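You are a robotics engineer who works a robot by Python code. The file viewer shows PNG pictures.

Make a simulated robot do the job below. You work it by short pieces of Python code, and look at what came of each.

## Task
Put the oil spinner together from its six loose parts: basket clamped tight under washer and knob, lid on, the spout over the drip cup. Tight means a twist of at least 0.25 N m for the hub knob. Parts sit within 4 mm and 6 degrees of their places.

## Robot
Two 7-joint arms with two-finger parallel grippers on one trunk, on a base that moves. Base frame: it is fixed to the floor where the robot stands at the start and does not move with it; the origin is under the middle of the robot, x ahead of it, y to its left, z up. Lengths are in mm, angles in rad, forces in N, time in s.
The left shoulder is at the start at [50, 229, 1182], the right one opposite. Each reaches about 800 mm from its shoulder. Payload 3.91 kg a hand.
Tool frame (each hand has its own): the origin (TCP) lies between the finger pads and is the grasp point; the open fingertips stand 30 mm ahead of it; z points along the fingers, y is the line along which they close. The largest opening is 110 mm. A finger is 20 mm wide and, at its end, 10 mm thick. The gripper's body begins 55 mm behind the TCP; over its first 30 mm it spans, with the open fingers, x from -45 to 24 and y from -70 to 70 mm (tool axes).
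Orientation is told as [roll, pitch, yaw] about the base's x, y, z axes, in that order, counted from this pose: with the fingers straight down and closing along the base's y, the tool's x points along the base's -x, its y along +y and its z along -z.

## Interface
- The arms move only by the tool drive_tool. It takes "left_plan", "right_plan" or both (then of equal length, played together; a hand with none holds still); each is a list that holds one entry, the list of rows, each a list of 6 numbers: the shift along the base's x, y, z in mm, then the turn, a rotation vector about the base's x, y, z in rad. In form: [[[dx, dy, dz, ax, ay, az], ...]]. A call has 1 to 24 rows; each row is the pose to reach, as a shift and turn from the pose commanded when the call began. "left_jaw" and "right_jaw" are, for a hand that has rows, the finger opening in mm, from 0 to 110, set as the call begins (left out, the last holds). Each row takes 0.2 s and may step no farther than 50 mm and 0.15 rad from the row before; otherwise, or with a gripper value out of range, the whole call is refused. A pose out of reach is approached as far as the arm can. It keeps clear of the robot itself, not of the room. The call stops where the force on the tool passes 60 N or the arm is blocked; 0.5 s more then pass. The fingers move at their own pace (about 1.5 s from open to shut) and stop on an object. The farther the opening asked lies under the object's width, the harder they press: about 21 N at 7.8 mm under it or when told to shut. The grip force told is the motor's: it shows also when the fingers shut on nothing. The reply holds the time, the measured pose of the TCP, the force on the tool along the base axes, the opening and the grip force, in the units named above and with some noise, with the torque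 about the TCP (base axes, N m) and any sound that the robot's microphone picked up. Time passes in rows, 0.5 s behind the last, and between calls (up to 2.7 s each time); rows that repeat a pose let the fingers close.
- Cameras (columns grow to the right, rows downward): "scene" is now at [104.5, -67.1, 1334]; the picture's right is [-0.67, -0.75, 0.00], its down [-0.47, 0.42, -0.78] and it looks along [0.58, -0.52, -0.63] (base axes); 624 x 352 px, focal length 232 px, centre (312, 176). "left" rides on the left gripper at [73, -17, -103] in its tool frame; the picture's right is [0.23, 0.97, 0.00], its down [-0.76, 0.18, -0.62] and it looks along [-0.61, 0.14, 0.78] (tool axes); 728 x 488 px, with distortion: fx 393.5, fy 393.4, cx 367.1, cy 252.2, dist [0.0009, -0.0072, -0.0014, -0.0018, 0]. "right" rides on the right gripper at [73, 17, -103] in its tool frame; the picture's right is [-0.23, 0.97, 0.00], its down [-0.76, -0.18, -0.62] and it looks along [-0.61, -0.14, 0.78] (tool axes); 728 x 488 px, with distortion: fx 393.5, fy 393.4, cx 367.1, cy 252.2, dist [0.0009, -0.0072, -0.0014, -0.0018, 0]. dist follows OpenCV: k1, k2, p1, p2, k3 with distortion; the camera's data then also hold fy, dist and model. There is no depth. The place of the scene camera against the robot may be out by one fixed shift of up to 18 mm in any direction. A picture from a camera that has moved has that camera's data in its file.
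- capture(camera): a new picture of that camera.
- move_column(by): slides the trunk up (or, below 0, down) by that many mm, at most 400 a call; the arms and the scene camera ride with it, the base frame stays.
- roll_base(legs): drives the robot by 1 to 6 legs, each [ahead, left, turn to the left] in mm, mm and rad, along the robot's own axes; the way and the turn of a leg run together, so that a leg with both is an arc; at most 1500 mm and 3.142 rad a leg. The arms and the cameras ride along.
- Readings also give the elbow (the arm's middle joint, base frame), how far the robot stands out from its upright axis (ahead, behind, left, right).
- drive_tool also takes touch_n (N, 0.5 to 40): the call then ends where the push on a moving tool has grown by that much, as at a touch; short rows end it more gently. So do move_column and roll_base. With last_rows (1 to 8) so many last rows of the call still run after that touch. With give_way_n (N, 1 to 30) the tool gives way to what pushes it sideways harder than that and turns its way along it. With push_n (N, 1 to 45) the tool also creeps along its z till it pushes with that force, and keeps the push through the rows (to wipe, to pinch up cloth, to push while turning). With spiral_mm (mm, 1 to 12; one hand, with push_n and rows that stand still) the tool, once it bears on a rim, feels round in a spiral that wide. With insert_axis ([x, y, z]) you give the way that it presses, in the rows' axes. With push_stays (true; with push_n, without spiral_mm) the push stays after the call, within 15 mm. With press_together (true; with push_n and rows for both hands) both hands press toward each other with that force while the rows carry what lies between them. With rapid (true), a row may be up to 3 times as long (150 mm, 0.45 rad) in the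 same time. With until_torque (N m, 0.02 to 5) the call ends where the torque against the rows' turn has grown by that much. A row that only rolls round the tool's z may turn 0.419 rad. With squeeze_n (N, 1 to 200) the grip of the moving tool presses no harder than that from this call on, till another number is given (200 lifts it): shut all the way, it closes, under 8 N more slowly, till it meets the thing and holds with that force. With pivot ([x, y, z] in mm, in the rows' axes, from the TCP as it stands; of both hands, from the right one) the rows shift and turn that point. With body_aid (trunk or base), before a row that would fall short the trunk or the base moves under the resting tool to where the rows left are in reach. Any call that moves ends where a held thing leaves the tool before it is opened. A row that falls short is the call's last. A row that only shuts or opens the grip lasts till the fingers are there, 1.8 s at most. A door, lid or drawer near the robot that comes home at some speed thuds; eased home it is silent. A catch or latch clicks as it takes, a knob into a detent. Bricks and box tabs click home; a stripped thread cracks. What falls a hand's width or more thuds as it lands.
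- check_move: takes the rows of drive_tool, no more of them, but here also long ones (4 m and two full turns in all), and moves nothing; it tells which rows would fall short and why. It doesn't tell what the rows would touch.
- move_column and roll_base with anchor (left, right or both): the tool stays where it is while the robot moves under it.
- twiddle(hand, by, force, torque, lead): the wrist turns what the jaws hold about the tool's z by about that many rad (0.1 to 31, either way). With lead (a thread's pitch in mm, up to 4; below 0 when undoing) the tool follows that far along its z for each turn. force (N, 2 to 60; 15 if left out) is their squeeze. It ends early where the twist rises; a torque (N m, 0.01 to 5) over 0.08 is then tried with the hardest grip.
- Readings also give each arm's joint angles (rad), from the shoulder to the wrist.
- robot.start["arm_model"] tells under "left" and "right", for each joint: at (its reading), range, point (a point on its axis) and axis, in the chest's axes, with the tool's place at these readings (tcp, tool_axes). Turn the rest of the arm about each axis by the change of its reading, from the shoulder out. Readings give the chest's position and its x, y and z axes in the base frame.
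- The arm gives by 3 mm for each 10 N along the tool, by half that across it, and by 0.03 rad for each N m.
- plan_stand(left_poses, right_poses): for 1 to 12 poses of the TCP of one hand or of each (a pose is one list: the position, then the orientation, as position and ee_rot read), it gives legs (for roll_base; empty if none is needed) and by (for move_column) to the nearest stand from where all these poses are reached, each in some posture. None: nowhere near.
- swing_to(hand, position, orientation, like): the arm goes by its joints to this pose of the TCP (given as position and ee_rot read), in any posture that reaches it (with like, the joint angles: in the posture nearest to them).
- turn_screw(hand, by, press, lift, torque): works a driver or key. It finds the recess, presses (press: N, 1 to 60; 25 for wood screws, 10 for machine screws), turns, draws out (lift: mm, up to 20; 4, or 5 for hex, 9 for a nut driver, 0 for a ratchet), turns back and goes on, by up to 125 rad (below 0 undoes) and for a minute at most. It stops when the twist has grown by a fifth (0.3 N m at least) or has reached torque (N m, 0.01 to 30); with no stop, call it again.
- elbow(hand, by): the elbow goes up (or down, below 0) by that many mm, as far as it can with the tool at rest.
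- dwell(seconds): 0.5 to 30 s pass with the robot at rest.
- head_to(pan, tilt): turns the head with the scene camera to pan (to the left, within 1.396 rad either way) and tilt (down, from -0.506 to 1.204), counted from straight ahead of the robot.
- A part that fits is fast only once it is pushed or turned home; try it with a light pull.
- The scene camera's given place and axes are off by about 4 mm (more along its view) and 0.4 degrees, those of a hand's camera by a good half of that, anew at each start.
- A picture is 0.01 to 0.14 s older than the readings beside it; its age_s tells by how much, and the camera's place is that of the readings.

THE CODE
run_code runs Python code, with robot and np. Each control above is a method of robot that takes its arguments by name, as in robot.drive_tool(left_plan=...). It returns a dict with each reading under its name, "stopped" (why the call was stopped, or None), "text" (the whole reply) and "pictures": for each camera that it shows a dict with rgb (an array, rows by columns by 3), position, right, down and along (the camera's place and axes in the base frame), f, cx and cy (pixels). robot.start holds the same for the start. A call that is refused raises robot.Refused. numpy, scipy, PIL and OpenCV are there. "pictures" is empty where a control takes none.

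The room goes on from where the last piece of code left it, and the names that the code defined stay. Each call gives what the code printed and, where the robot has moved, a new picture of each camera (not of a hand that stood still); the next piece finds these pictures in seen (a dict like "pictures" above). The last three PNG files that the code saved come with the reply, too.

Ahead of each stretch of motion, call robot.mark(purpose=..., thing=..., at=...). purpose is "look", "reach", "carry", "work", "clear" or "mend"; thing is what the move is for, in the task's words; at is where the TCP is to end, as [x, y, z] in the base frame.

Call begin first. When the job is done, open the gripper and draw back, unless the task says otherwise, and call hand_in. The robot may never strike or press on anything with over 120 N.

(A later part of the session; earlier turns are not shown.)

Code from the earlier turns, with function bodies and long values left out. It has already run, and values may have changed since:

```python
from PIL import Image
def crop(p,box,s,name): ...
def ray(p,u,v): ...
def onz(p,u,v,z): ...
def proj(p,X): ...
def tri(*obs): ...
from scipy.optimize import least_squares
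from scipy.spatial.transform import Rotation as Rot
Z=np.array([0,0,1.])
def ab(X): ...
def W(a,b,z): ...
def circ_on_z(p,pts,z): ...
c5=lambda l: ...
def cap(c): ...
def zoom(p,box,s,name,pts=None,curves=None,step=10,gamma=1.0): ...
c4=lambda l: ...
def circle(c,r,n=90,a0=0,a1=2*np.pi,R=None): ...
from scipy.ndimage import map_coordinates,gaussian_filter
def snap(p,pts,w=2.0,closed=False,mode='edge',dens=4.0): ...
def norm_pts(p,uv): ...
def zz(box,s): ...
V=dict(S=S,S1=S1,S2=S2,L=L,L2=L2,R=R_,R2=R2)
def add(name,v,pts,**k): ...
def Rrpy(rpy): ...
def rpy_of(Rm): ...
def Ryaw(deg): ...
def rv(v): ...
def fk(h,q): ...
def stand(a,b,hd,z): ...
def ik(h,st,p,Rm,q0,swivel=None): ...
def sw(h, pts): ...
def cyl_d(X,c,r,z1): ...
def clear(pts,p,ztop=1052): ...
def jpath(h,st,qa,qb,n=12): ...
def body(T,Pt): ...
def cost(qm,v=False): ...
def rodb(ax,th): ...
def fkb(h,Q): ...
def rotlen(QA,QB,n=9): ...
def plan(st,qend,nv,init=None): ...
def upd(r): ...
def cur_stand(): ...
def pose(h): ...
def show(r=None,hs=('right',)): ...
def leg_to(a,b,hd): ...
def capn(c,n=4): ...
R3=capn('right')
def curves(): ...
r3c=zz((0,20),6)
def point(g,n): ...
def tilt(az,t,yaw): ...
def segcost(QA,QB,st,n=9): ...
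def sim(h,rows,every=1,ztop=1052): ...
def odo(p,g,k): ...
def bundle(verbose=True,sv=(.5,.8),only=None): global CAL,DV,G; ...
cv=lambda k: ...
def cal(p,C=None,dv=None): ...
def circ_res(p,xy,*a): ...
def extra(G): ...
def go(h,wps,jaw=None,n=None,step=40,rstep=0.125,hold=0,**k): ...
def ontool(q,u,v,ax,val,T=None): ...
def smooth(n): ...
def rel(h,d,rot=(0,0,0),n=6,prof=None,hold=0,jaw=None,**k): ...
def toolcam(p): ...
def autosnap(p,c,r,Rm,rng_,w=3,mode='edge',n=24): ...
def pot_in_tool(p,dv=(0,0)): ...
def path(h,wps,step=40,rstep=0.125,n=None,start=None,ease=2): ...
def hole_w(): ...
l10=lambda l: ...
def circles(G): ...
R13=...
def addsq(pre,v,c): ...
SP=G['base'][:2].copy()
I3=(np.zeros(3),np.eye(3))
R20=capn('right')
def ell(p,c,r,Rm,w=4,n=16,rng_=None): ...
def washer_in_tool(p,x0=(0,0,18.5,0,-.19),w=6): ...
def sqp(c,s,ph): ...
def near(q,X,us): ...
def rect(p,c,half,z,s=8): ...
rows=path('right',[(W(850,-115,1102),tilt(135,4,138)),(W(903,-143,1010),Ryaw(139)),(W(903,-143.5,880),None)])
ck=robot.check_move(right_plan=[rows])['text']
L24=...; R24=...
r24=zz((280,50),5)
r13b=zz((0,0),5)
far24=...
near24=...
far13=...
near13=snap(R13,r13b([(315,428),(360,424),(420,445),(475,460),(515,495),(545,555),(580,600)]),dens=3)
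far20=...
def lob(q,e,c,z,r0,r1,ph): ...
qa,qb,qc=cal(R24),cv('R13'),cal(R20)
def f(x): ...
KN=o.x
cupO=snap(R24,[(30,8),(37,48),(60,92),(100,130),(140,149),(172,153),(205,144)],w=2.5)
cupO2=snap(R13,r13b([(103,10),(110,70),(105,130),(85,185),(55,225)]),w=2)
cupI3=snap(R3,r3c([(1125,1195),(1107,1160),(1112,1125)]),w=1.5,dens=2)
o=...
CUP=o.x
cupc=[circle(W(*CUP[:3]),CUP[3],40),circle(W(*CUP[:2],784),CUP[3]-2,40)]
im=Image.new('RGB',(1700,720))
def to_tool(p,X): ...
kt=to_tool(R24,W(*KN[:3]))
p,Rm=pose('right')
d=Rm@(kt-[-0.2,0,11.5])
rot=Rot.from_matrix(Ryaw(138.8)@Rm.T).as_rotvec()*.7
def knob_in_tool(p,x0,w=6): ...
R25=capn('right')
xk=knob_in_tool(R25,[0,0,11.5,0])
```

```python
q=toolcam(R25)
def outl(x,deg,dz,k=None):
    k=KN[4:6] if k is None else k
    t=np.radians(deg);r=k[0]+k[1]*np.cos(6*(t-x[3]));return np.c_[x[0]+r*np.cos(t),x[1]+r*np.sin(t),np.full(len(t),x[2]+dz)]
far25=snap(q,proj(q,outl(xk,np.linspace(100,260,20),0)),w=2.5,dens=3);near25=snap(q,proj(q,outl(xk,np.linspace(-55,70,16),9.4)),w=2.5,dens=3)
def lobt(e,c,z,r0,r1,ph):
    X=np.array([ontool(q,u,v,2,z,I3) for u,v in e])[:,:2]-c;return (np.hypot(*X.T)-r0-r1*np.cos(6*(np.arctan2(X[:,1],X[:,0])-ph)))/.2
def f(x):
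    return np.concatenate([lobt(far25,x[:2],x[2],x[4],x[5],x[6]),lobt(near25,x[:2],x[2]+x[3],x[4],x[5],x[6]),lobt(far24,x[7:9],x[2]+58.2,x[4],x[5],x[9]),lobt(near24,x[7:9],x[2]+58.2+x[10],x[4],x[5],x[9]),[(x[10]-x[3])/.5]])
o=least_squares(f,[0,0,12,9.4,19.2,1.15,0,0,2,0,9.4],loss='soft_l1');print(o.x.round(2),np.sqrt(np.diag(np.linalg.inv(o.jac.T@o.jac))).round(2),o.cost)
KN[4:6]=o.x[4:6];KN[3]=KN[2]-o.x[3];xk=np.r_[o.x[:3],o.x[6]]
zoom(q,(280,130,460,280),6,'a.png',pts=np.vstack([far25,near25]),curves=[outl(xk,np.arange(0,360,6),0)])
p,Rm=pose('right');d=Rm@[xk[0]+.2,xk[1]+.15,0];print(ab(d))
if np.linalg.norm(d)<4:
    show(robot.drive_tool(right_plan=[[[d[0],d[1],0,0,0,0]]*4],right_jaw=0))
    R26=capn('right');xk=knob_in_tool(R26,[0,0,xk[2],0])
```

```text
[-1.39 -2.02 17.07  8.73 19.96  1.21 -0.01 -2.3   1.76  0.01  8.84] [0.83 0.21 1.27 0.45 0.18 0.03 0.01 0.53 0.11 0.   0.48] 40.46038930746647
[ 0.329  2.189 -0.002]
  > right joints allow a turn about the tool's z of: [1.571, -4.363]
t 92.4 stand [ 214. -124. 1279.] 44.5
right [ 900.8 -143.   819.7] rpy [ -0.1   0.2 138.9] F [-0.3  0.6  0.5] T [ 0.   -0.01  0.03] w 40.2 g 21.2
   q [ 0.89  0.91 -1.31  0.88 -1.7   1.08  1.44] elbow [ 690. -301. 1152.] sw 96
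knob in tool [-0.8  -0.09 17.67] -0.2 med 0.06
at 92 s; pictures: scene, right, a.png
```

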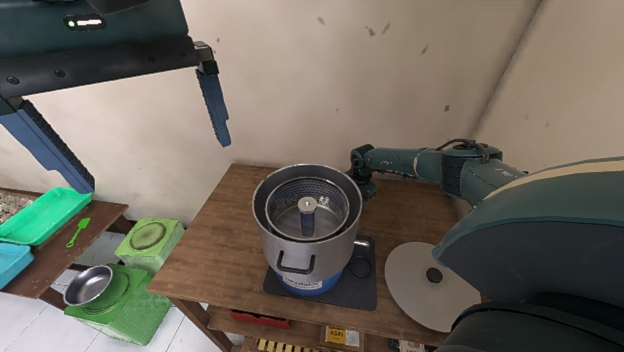

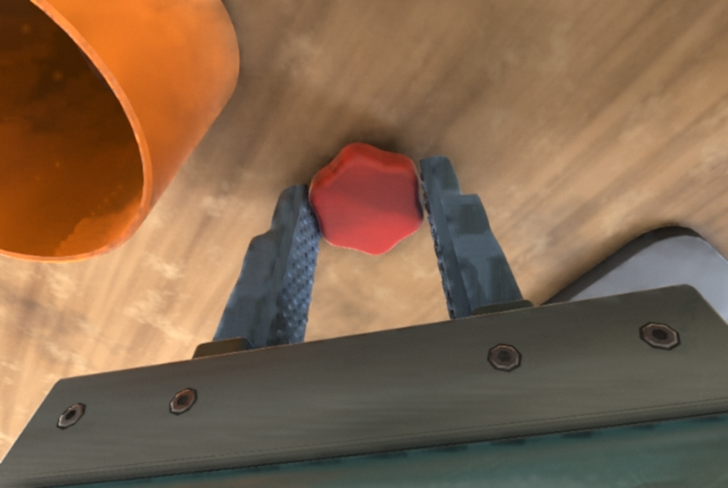

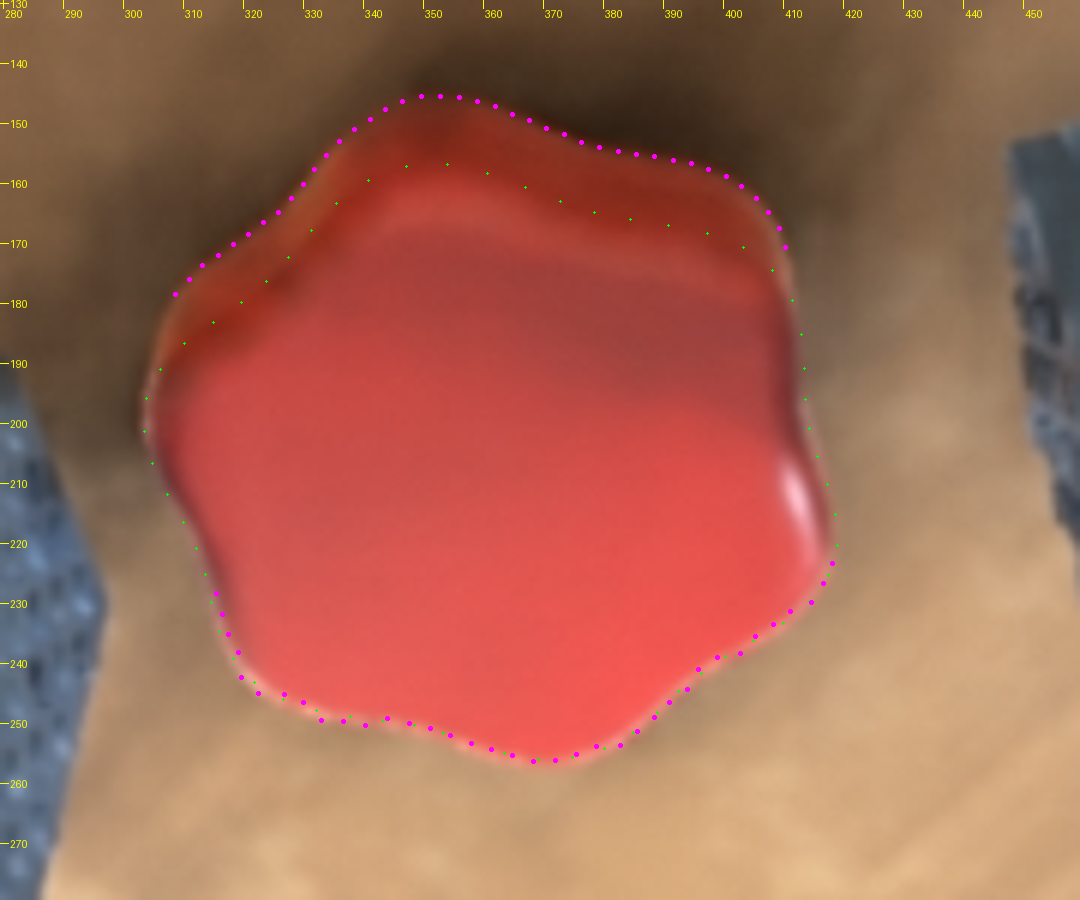

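```python
def with_yaw(rows,total,w=None):
    n=len(rows);i=np.arange(n);w=np.minimum(1,np.minimum(i+1,n-i)/4) if w is None else w
    s=np.cumsum(w)/w.sum();return [[*r[:3],0,0,float(total*t)] for r,t in zip(rows,s)]
tgt=W(*SP,1085)
rows=with_yaw(path('right',[(W(897,-143,1010),None),(W(840,-112,1112),None),(tgt+W(30,-18,22),None),(tgt,None)],n=22,ease=3),np.radians(286))
sim('right',rows,3);ck=robot.check_move(right_plan=[rows])['text'];print(ck)
if ck.startswith('every'):
    robot.mark(purpose='carry',thing='hub knob',at=W(*SP,1074).tolist())
    show(robot.drive_tool(right_plan=[rows+[rows[-1]]],rapid=True))
    R27=capn('right');L27=capn('left');S27=capn('scene');xk=knob_in_tool(R27,xk)
    im=Image.new('RGB',(1700,950));im.paste(zoom(R27,(280,80,460,270),5,None),(0,0));im.paste(zoom(L27,(70,0,184,128),7,None,gamma=.7),(900,0));im.save('a.png')
    zoom(S27,(280,160,340,240),12,'b.png')
```

```text
0 [ 901. -143.  827.] 0.0 [ 0.89  0.93 -1.32  0.91 -1.71  1.09  1.39] E [ 691. -307. 1157.] sw 96 [123, 115, 198]
3 [ 900. -143.  890.] 0.0 [ 0.96  1.05 -1.28  1.11 -1.73  1.22  0.88] E [ 695. -335. 1186.] sw 94 [135, 115, 170]
6 [ 899. -143.  968.] 0.0 [ 1.03  1.15 -1.19  1.28 -1.74  1.4   0.15] E [ 694. -358. 1212.] sw 88 [133, 115, 147]
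9 [ 889. -139. 1046.] 0.0 [ 1.12  1.2  -1.09  1.39 -1.73  1.6  -0.59] E [ 694. -368. 1231.] sw 82 [142, 140, 137]
12 [ 845. -115. 1111.] 0.0 [ 1.22  1.22 -1.05  1.59 -1.68  1.76 -1.2 ] E [ 696. -370. 1246.] sw 77 [153, 170, 135]
15 [ 782.  -78. 1111.] 0.0 [ 1.27  1.2  -1.13  1.8  -1.64  1.75 -1.74] E [ 699. -362. 1248.] sw 79 [135, 167, 143]
18 [ 711.  -35. 1107.] 0.0 [ 1.35  1.1  -1.24  1.97 -1.61  1.73 -2.25] E [ 709. -331. 1250.] sw 81 [131, 196, 174]
21 [ 682.  -18. 1085.] 0.0 [ 1.36  1.04 -1.33  2.02 -1.64  1.67 -2.53] E [ 713. -315. 1247.] sw 83 [109, 200, 190]
every row is in reach
  > right joints allow a turn about the tool's z of: [5.585, -0.349]
t 97.2 stand [ 214. -124. 1280.] 44.5
right [ 683.6  -19.1 1086.5] rpy [ 0.   0.2 64.9] F [-0.9  0.7 -0.1] T [0.01 0.   0.02] w 40.2 g 21.1
   q [ 1.32  1.04 -1.29  2.01 -1.65  1.69 -2.55] elbow [ 714. -314. 1242.] sw 82
knob in tool [-0.28 -0.05 16.06] 0.1 med 0.05
at 97 s; pictures: scene, right, a.png, b.png
```

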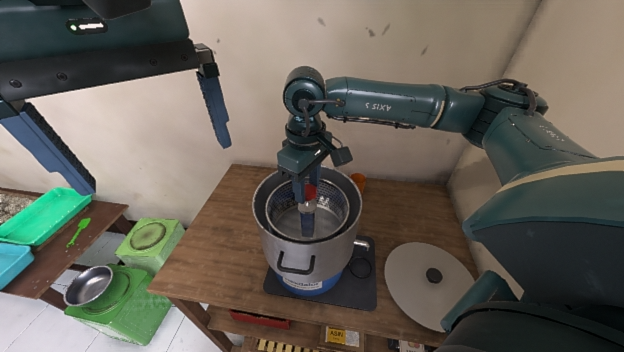

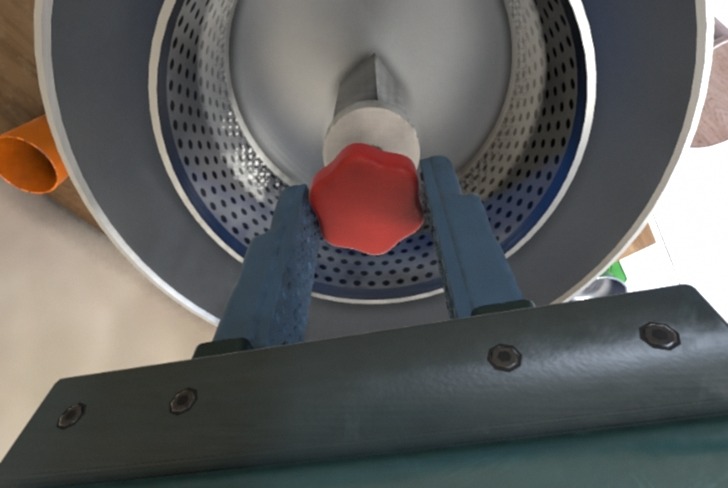

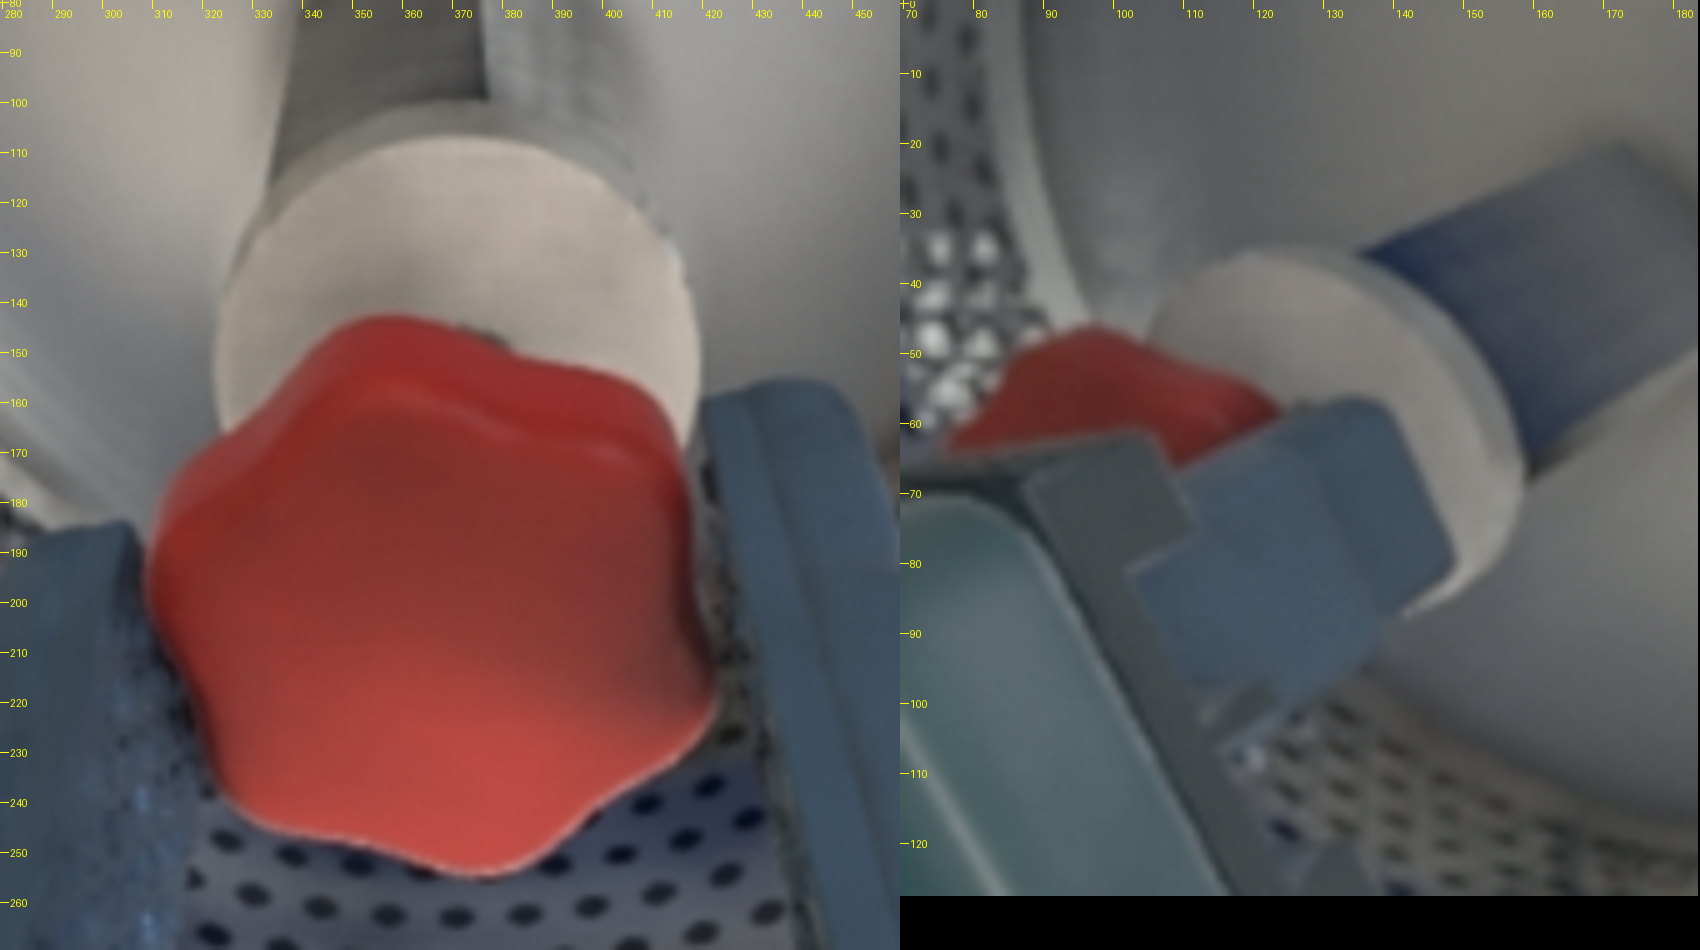

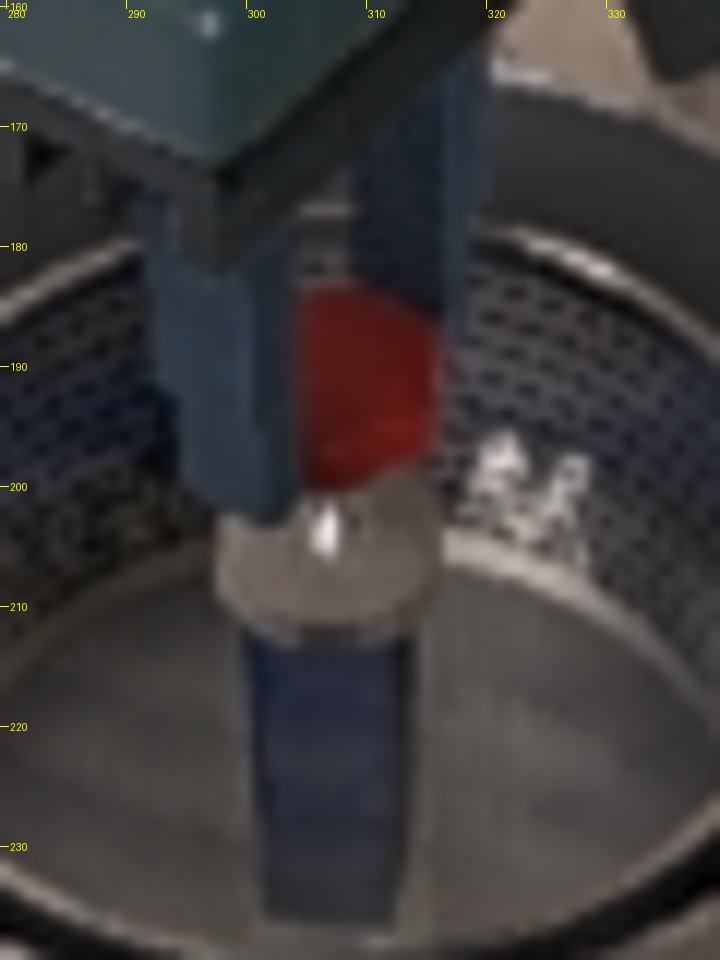

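```python
def axis_in_tool(p,x0,rngw=(-95,95),w=8):
    q=toolcam(p);dn=p['tool'][1].T@(-Z);Rm=rv(np.cross([0,0,1],dn));x=np.array(x0,float)
    for ww in (w,2):
        e=ell(q,x,21.25,Rm,w=ww,rng_=rngw);xy=norm_pts(p,e)
        o=least_squares(lambda x:circ_res(q,xy,x,21.25,Rm),x,loss='cauchy',f_scale=.4);x=o.x
    print('washer in tool',x.round(2),np.median(np.abs(o.fun)).round(2),len(e))
    xb=x.copy()
    for ww in (7,4):
        eI=np.vstack([ell(q,xb,88.9,Rm,w=ww if ww<5 else 4,rng_=r_) for r_ in ((-120,-75),(55,105),(160,182))])
        eO=np.vstack([ell(q,xb,92.3,Rm,w=ww if ww<5 else 4,rng_=r_) for r_ in ((-120,-75),(55,105))])
        o=least_squares(lambda y:np.r_[circ_res(q,norm_pts(p,eI),y[:3],90.55-y[3],Rm),circ_res(q,norm_pts(p,eO),y[:3],90.55+y[3],Rm)],[*xb,1.7],loss='cauchy',f_scale=.4);xb=o.x[:3]
    print('basket in tool',o.x.round(2),np.median(np.abs(o.fun)).round(2))
    return x,xb
xa,xb=axis_in_tool(R27,[-1,1.5,57])
p,Rm=pose('right');print('washer-knob',ab(Rm@[xa[0]-xk[0],xa[1]-xk[1],0]))
# left camera: where would the knob and the finger be if the right camera is right?
ql=cv('L10');eW=snap(L24,zz((80,0),7)([(u-900,v) for u,v in [(1070,370),(1100,290),(1185,256),(1300,293),(1390,390),(1423,500),(1395,585),(1310,619),(1190,580),(1100,480)]]),closed=True,w=1.5)
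o=least_squares(lambda x:circ_res(ql,norm_pts(L24,eW),W(x[0],x[1],1029.5),x[2]),[*SP,21]);print(o.x);wl=W(*o.x[:2],1029.5)
tcp=wl-Rm@xa;print('tcp by pictures',ab(tcp))
kno=tcp+outl(xk,np.arange(0,360,5),0)@Rm.T;kno2=tcp+outl(xk,np.arange(0,360,5),8.7)@Rm.T
fin=tcp+np.vstack([np.linspace([-10,30.5,26],[10,30.5,26],10),np.linspace([10,30.5,26],[10,20.5,26],6),np.linspace([-10,30.5,26],[-10,20.5,26],6),np.linspace([10,30.5,26],[10,30.5,0],8),np.linspace([-10,30.5,26],[-10,30.5,0],8)])@Rm.T
q2=dict(ql);q2['rgb']=L27['rgb'];zoom(q2,(65,25,175,115),12,'a.png',gamma=.7,curves=[kno,kno2,fin])
```

```text
washer in tool [-0.63  1.71 58.88] 0.15 37
basket in tool [-0.07  2.2  58.6   1.7 ] 0.09
washer-knob [-1.445  1.057 -0.001]
[682.091 -18.427  21.011]
tcp by pictures [ 683.474  -19.507 1088.381]
at 97 s; pictures: a.png
```

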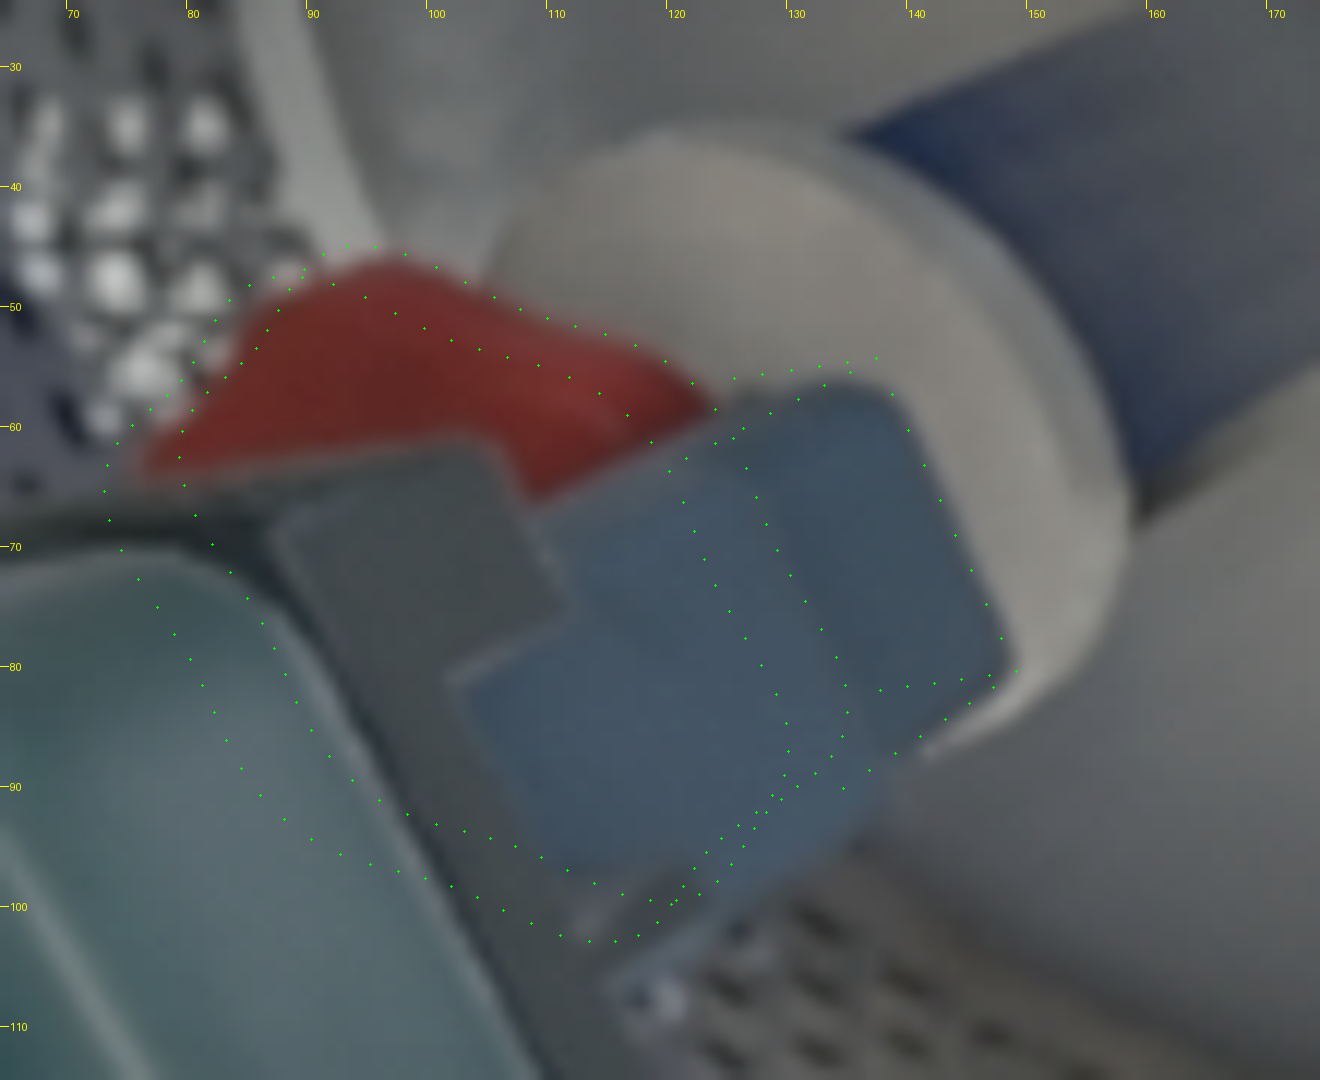

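```python
rows=[[*W(-1.9,0.9,-z),0,0,0] for z in (3,7,10,12,14,16,18,20,22,24)]
show(robot.drive_tool(right_plan=[rows],touch_n=4))
R28=capn('right');L28=capn('left');xk=knob_in_tool(R28,xk)
dz=1086.5-pose('right')[0][2]
xa,xb=axis_in_tool(R28,[-.7,0,58.7-dz],rngw=(-70,75))
zoom(R28,(280,80,460,270),5,'a.png')
```

```text
> right joints allow a turn about the tool's z of: [5.585, -0.349]
  > stopped in row 8 (right hand): the force on the tool changed by as much as was asked; the commanded pose now lies on the row's line, as far along as the tool got
STOPPED stopped in row 8 (right hand): the force on the tool changed by as much as was asked; the commanded pose now lies on the row's line, as far along as the tool got
t 99.2 stand [ 214. -124. 1280.] 44.5
right [ 681.3  -16.3 1071.8] rpy [ 0.2  0.2 64.6] F [-0.7  0.8  0.5] T [0.02 0.05 0.  ] w 40.3 g 21.0
   q [ 1.3   1.04 -1.3   2.02 -1.68  1.66 -2.54] elbow [ 713. -317. 1237.] sw 82
knob in tool [-0.24 -0.06 16.02] -0.0 med 0.05
washer in tool [-0.35 -1.06 44.39] 0.15 31
basket in tool [ 0.18 -0.36 44.14  1.7 ] 0.1
at 99 s; pictures: scene, right, a.png
```

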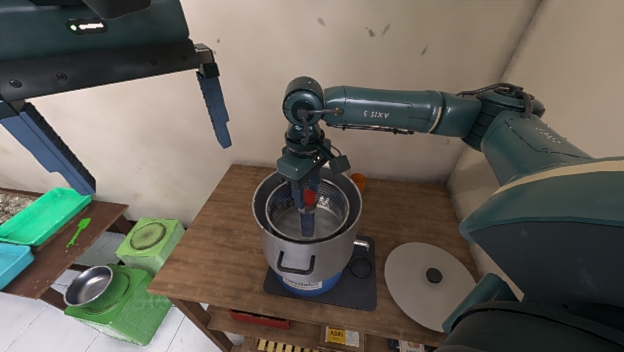

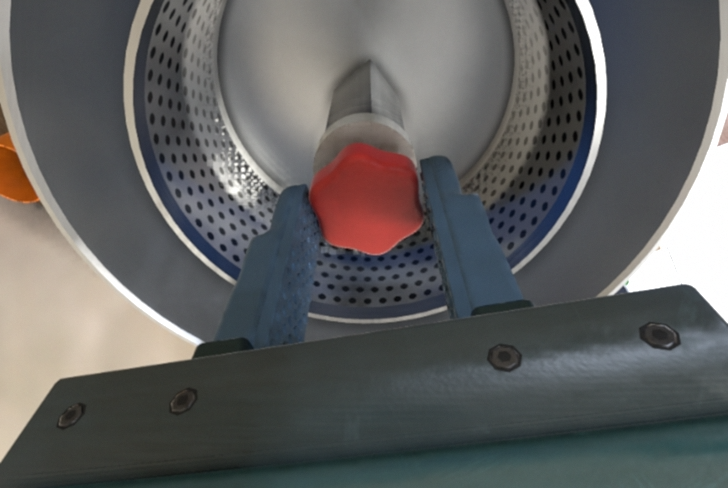

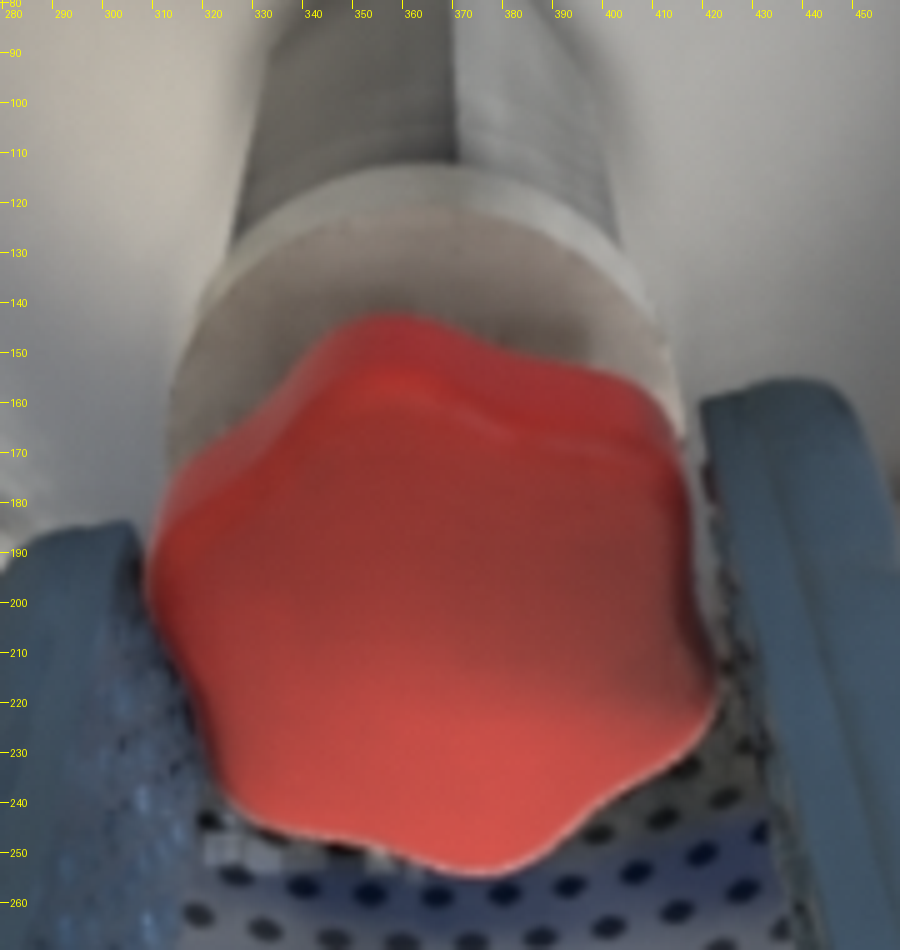

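```python
robot.mark(purpose='work',thing='hub knob',at=W(*SP,1065).tolist())
def turn_rows(total,stepr=0.3,dz=0):
    n=int(np.ceil(abs(total)/stepr))+1;w=np.ones(n);w[0]=w[-1]=.5;s=np.cumsum(w)/w.sum()
    return [[0,0,float(dz*t),0,0,float(total*t)] for t in s]
try:
    show(robot.drive_tool(right_plan=[turn_rows(-5.4)],push_n=5,until_torque=0.35))
except robot.Refused as e: print('refused',e)
R29=capn('right');L29=capn('left');xk=knob_in_tool(R29,xk)
xa,xb=axis_in_tool(R29,[-.3,0,42],rngw=(-70,75))
im=Image.new('RGB',(1700,950));im.paste(zoom(R29,(280,80,460,270),5,None),(0,0));im.paste(zoom(L29,(90,0,204,128),7,None,gamma=.7),(900,0));im.save('a.png')
```

```text
> right joints allow a turn about the tool's z of: [0.175, -5.76]
t 103.6 stand [ 214. -124. 1280.] 44.5
right [ 680.3  -17.5 1070.8] rpy [  0.1  -0.1 115.5] F [ 1.  -0.3  3.5] T [-0.06  0.08  0.05] w 40.3 g 21.1
   q [ 1.06  0.99 -1.02  2.02 -1.77  1.79  2.84] elbow [ 701. -314. 1200.] sw 73
knob in tool [-0.36 -0.07 16.2 ] -0.1 med 0.06
washer in tool [-0.32 -0.45 44.81] 0.15 33
basket in tool [ 0.36  0.02 42.97  1.7 ] 0.12
at 104 s; pictures: scene, right, a.png
```

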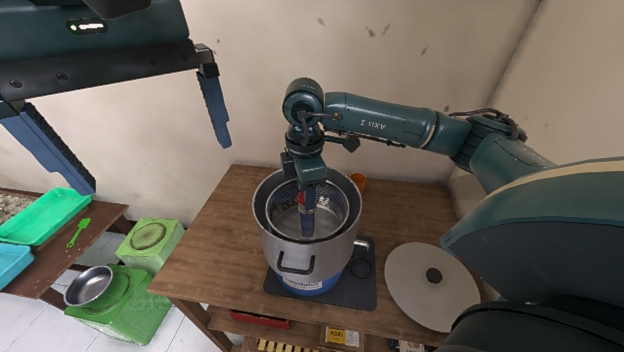

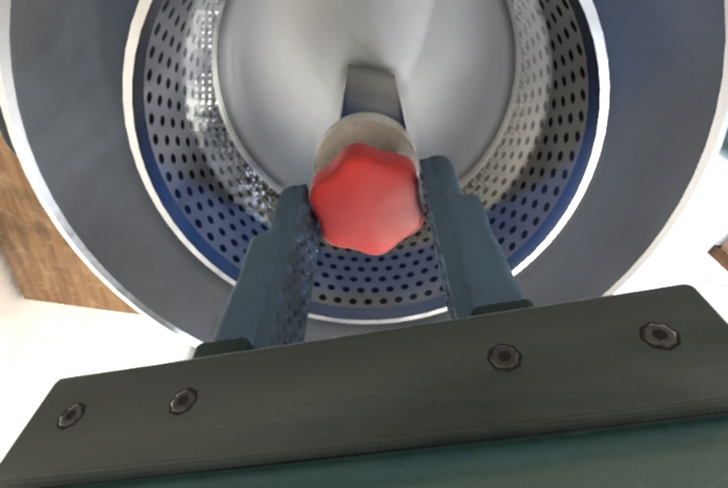

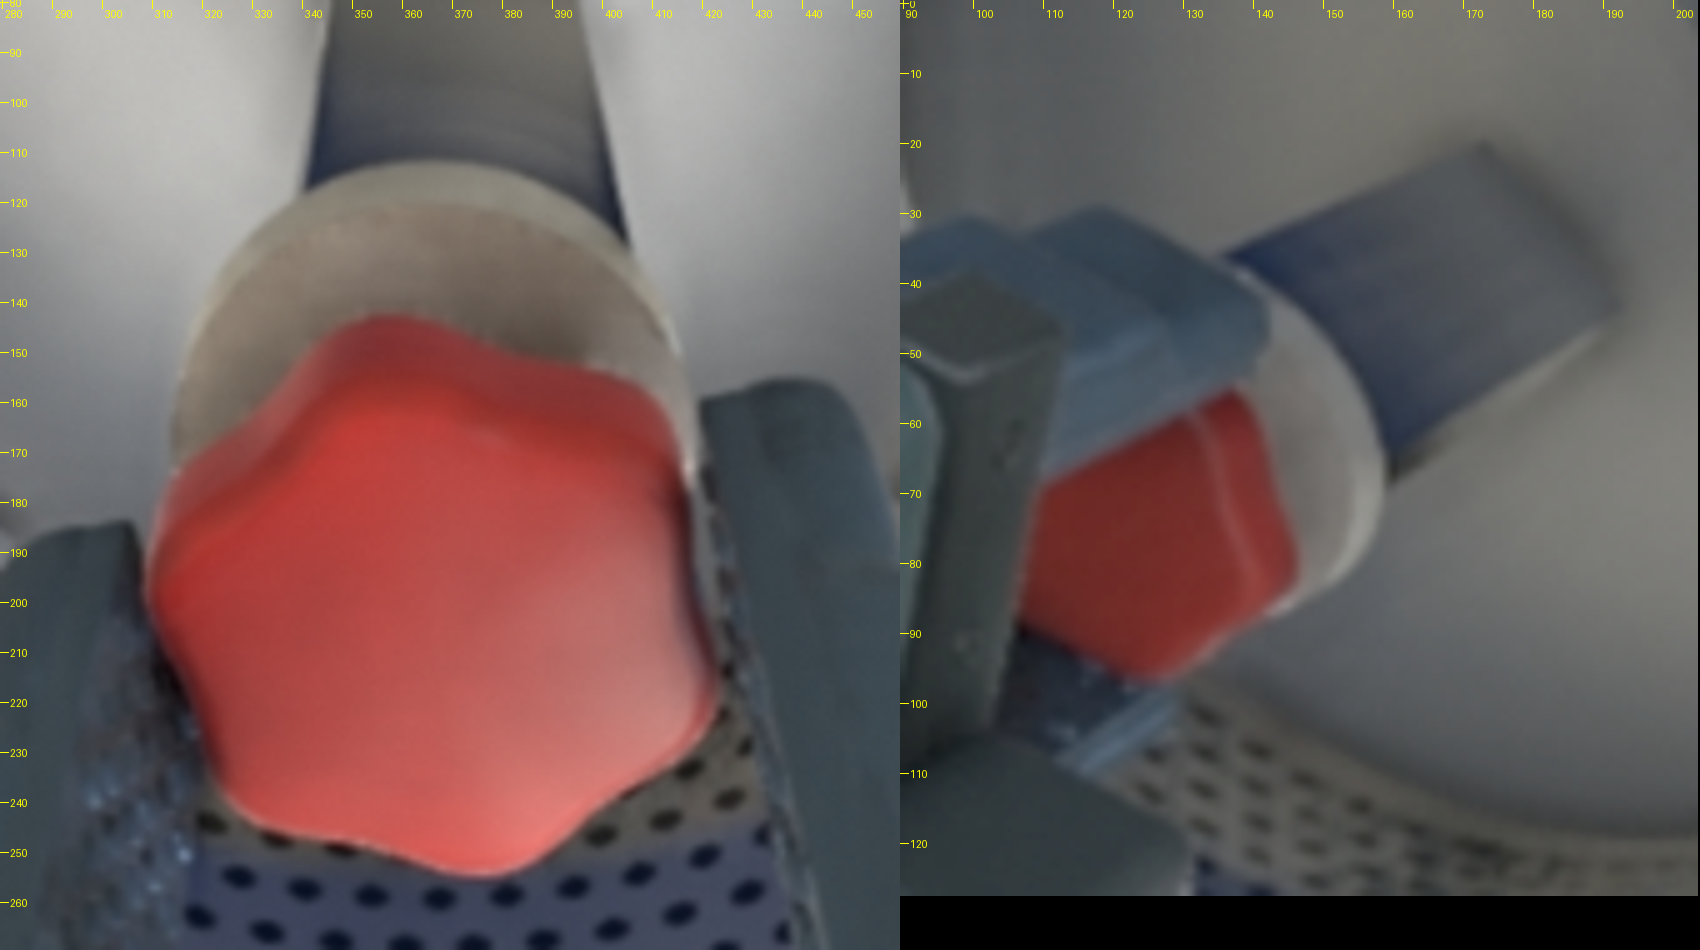

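```python
def hub_change(Lp): 
    a=Lp['rgb'][15:70,160:200].astype(float).mean(2);b=L24['rgb'][15:70,160:200].astype(float).mean(2)
    g=lambda x:np.hypot(*np.gradient(gaussian_filter(x,1)))
    return np.corrcoef(g(a).ravel(),g(b).ravel())[0,1]
print(hub_change(L28),hub_change(L29))
def stroke(total=5.236,dz=0.0,tq=0.3):
    global xk,xb,Rn,Ln
    r=robot.drive_tool(right_plan=[[[0,0,0,0,0,0]]*2+turn_rows(total,.40,dz)],right_jaw=54);upd(r)
    if r['stopped']: show(r);return False
    r=robot.drive_tool(right_plan=[[[0]*6]],right_jaw=0);upd(r);print('grip',r['right_grip_width'],r['right_gripper_force'],ab(r['right_force']).round(1))
    if not 37<r['right_grip_width']<45: show(r);return False
    r=robot.drive_tool(right_plan=[turn_rows(-total,.3)],push_n=4,until_torque=tq);show(r)
    Rn=capn('right');Ln=capn('left');xk=knob_in_tool(Rn,xk);xa,xb=axis_in_tool(Rn,[0,0,pose('right')[0][2]-1027.7],rngw=(-60,65))
    hc=hub_change(Ln);print('knob top over basket rim',(xb[2]-xk[2]).round(2),'hub corr',round(hc,2))
    return r['stopped'] is None and hc>.8
ok=stroke(dz=-1.5)
im=Image.new('RGB',(1700,950));im.paste(zoom(Rn,(280,80,460,270),5,None),(0,0));im.paste(zoom(Ln,(90,0,204,128),7,None,gamma=.7),(900,0));im.save('a.png')
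```

```text
0.9895680749336565 0.9795951987954896
grip 40.3 21.0 [ 2.8 -2.3 -0.2]
  > right joints allow a turn about the tool's z of: [0.175, -5.76]
t 113.2 stand [ 214. -124. 1280.] 44.5
right [ 681.4  -18.7 1066.2] rpy [  0.1   0.3 115.6] F [ 0.2 -1.7  2.9] T [-0.04  0.02  0.07] w 40.3 g 20.7
   q [ 0.96  0.95 -0.9   2.01 -1.82  1.86  2.82] elbow [ 697. -308. 1181.] sw 69
knob in tool [-0.41 -0.07 13.14] 119.9 med 0.07
washer in tool [-0.44 -0.31 49.35] 0.1 26
basket in tool [-1.05  1.16 50.89  1.58] 1.14
knob top over basket rim 37.75 hub corr 0.97
at 113 s; pictures: scene, right, a.png
```

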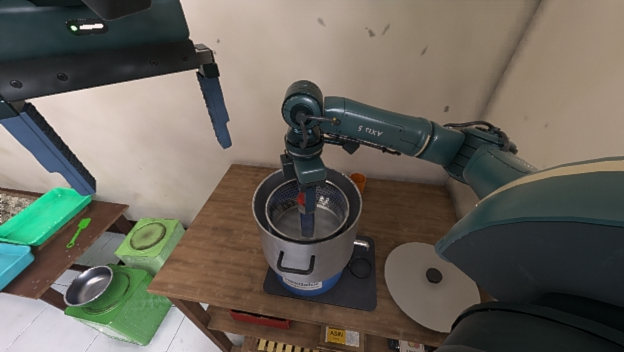

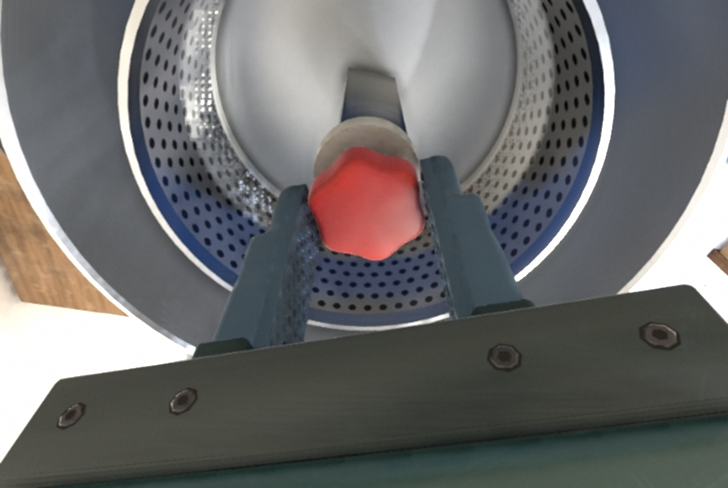

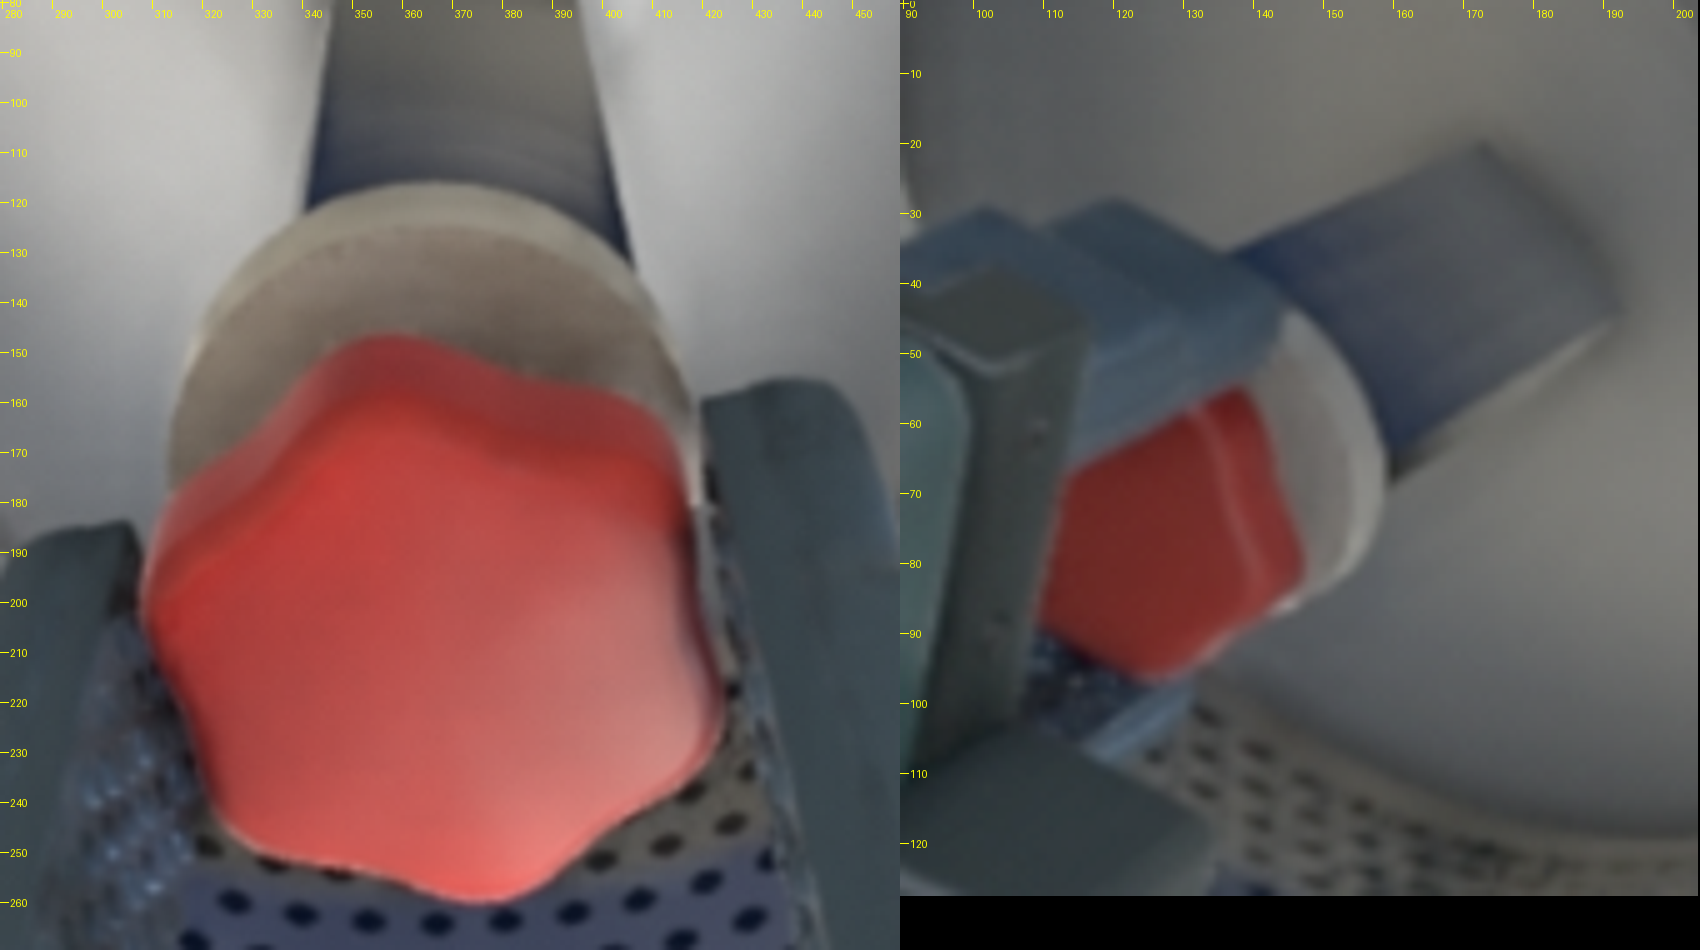

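```python
def axis_in_tool(p,x0,rngw=None):
    q=toolcam(p);dn=p['tool'][1].T@(-Z);Rm=rv(np.cross([0,0,1],dn));best=None
    for dz in (-2,0,2):
        xb=np.array(x0,float)+[0,0,dz]
        for _ in range(2):
            eI=np.vstack([ell(q,xb,88.9,Rm,w=4,rng_=r_).reshape(-1,2) for r_ in ((-120,-75),(55,105),(160,182))])
            eO=np.vstack([ell(q,xb,92.3,Rm,w=4,rng_=r_).reshape(-1,2) for r_ in ((-120,-75),(55,105))])
            o=least_squares(lambda y:np.r_[circ_res(q,norm_pts(p,eI),y,88.85,Rm),circ_res(q,norm_pts(p,eO),y,92.25,Rm)],xb,loss='cauchy',f_scale=.4);xb=o.x
        m=np.median(np.abs(o.fun))
        if best is None or m<best[0]: best=(m,xb)
    print('basket in tool',best[1].round(2),round(best[0],2));return None,best[1]
xk[3]=0
_,xb=axis_in_tool(Rn,[0,0,39]);print((xb[2]-xk[2]).round(2),'before',42.97-16.2,44.14-16.02)
for i in range(3):
    xk[3]=0;ok=stroke(dz=1.3)
    if not ok: break
im=Image.new('RGB',(1700,950));im.paste(zoom(Rn,(280,80,460,270),5,None),(0,0));im.paste(zoom(Ln,(90,0,204,128),7,None,gamma=.7),(900,0));im.save('a.png')
```

```text
basket in tool [ 0.15 -0.08 38.98] 0.14
25.84 before 26.77 28.12
grip 40.2 21.3 [ 1.3 -2.   0.4]
  > right joints allow a turn about the tool's z of: [0.175, -5.76]
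t 122.5 stand [ 214. -124. 1280.] 44.5
right [ 681.1  -17.9 1064.9] rpy [ -0.1   0.2 115.3] F [ 2.6 -1.2  4.2] T [-0.14  0.03  0.04] w 40.3 g 21.5
   q [ 0.93  0.94 -0.87  2.02 -1.84  1.87  2.82] elbow [ 695. -308. 1175.] sw 68
knob in tool [-0.24 -0.06 13.02] -0.2 med 0.07
basket in tool [ 0.26 -0.05 37.84] 0.13
knob top over basket rim 24.82 hub corr 0.98
grip 40.3 20.5 [ 2.6 -2.6  0.2]
  > right joints allow a turn about the tool's z of: [0.175, -5.76]
t 132.7 stand [ 214. -124. 1282.] 44.5
right [ 681.9  -17.8 1063.4] rpy [  0.1   0.2 115.1] F [-0.6 -3.2  4. ] T [-0.08  0.1   0.03] w 40.3 g 20.6
   q [ 0.92  0.93 -0.86  2.01 -1.85  1.87  2.82] elbow [ 697. -303. 1168.] sw 67
knob in tool [-0.43 -0.02 12.45] -0.2 med 0.07
basket in tool [ 0.21  0.07 36.3 ] 0.14
knob top over basket rim 23.85 hub corr 0.94
grip 40.6 21.0 [ 2.5 -0.   0.3]
  > right joints allow a turn about the tool's z of: [1.047, -4.887]
  > stopped in row 17 (right hand): the torque grew by the amount asked; the commanded pose is now the measured one
STOPPED stopped in row 17 (right hand): the torque grew by the amount asked; the commanded pose is now the measured one
t 142.1 stand [ 214. -124. 1281.] 44.5
right [ 680.   -16.9 1063. ] rpy [ -0.1   0.1 165.1] F [-1.4 -0.4 -0.1] T [ 0.07  0.02 -0.23] w 40.0 g 20.8
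   q [ 0.96  0.96 -0.92  2.02 -1.83  1.83  1.96] elbow [ 699. -310. 1185.] sw 70
knob in tool [ 0.34 -0.04 11.42] -7.2 med 0.08
basket in tool [-0.29 -1.49 36.88] 0.29
knob top over basket rim 25.46 hub corr 0.99
at 142 s; pictures: scene, right, a.png
```

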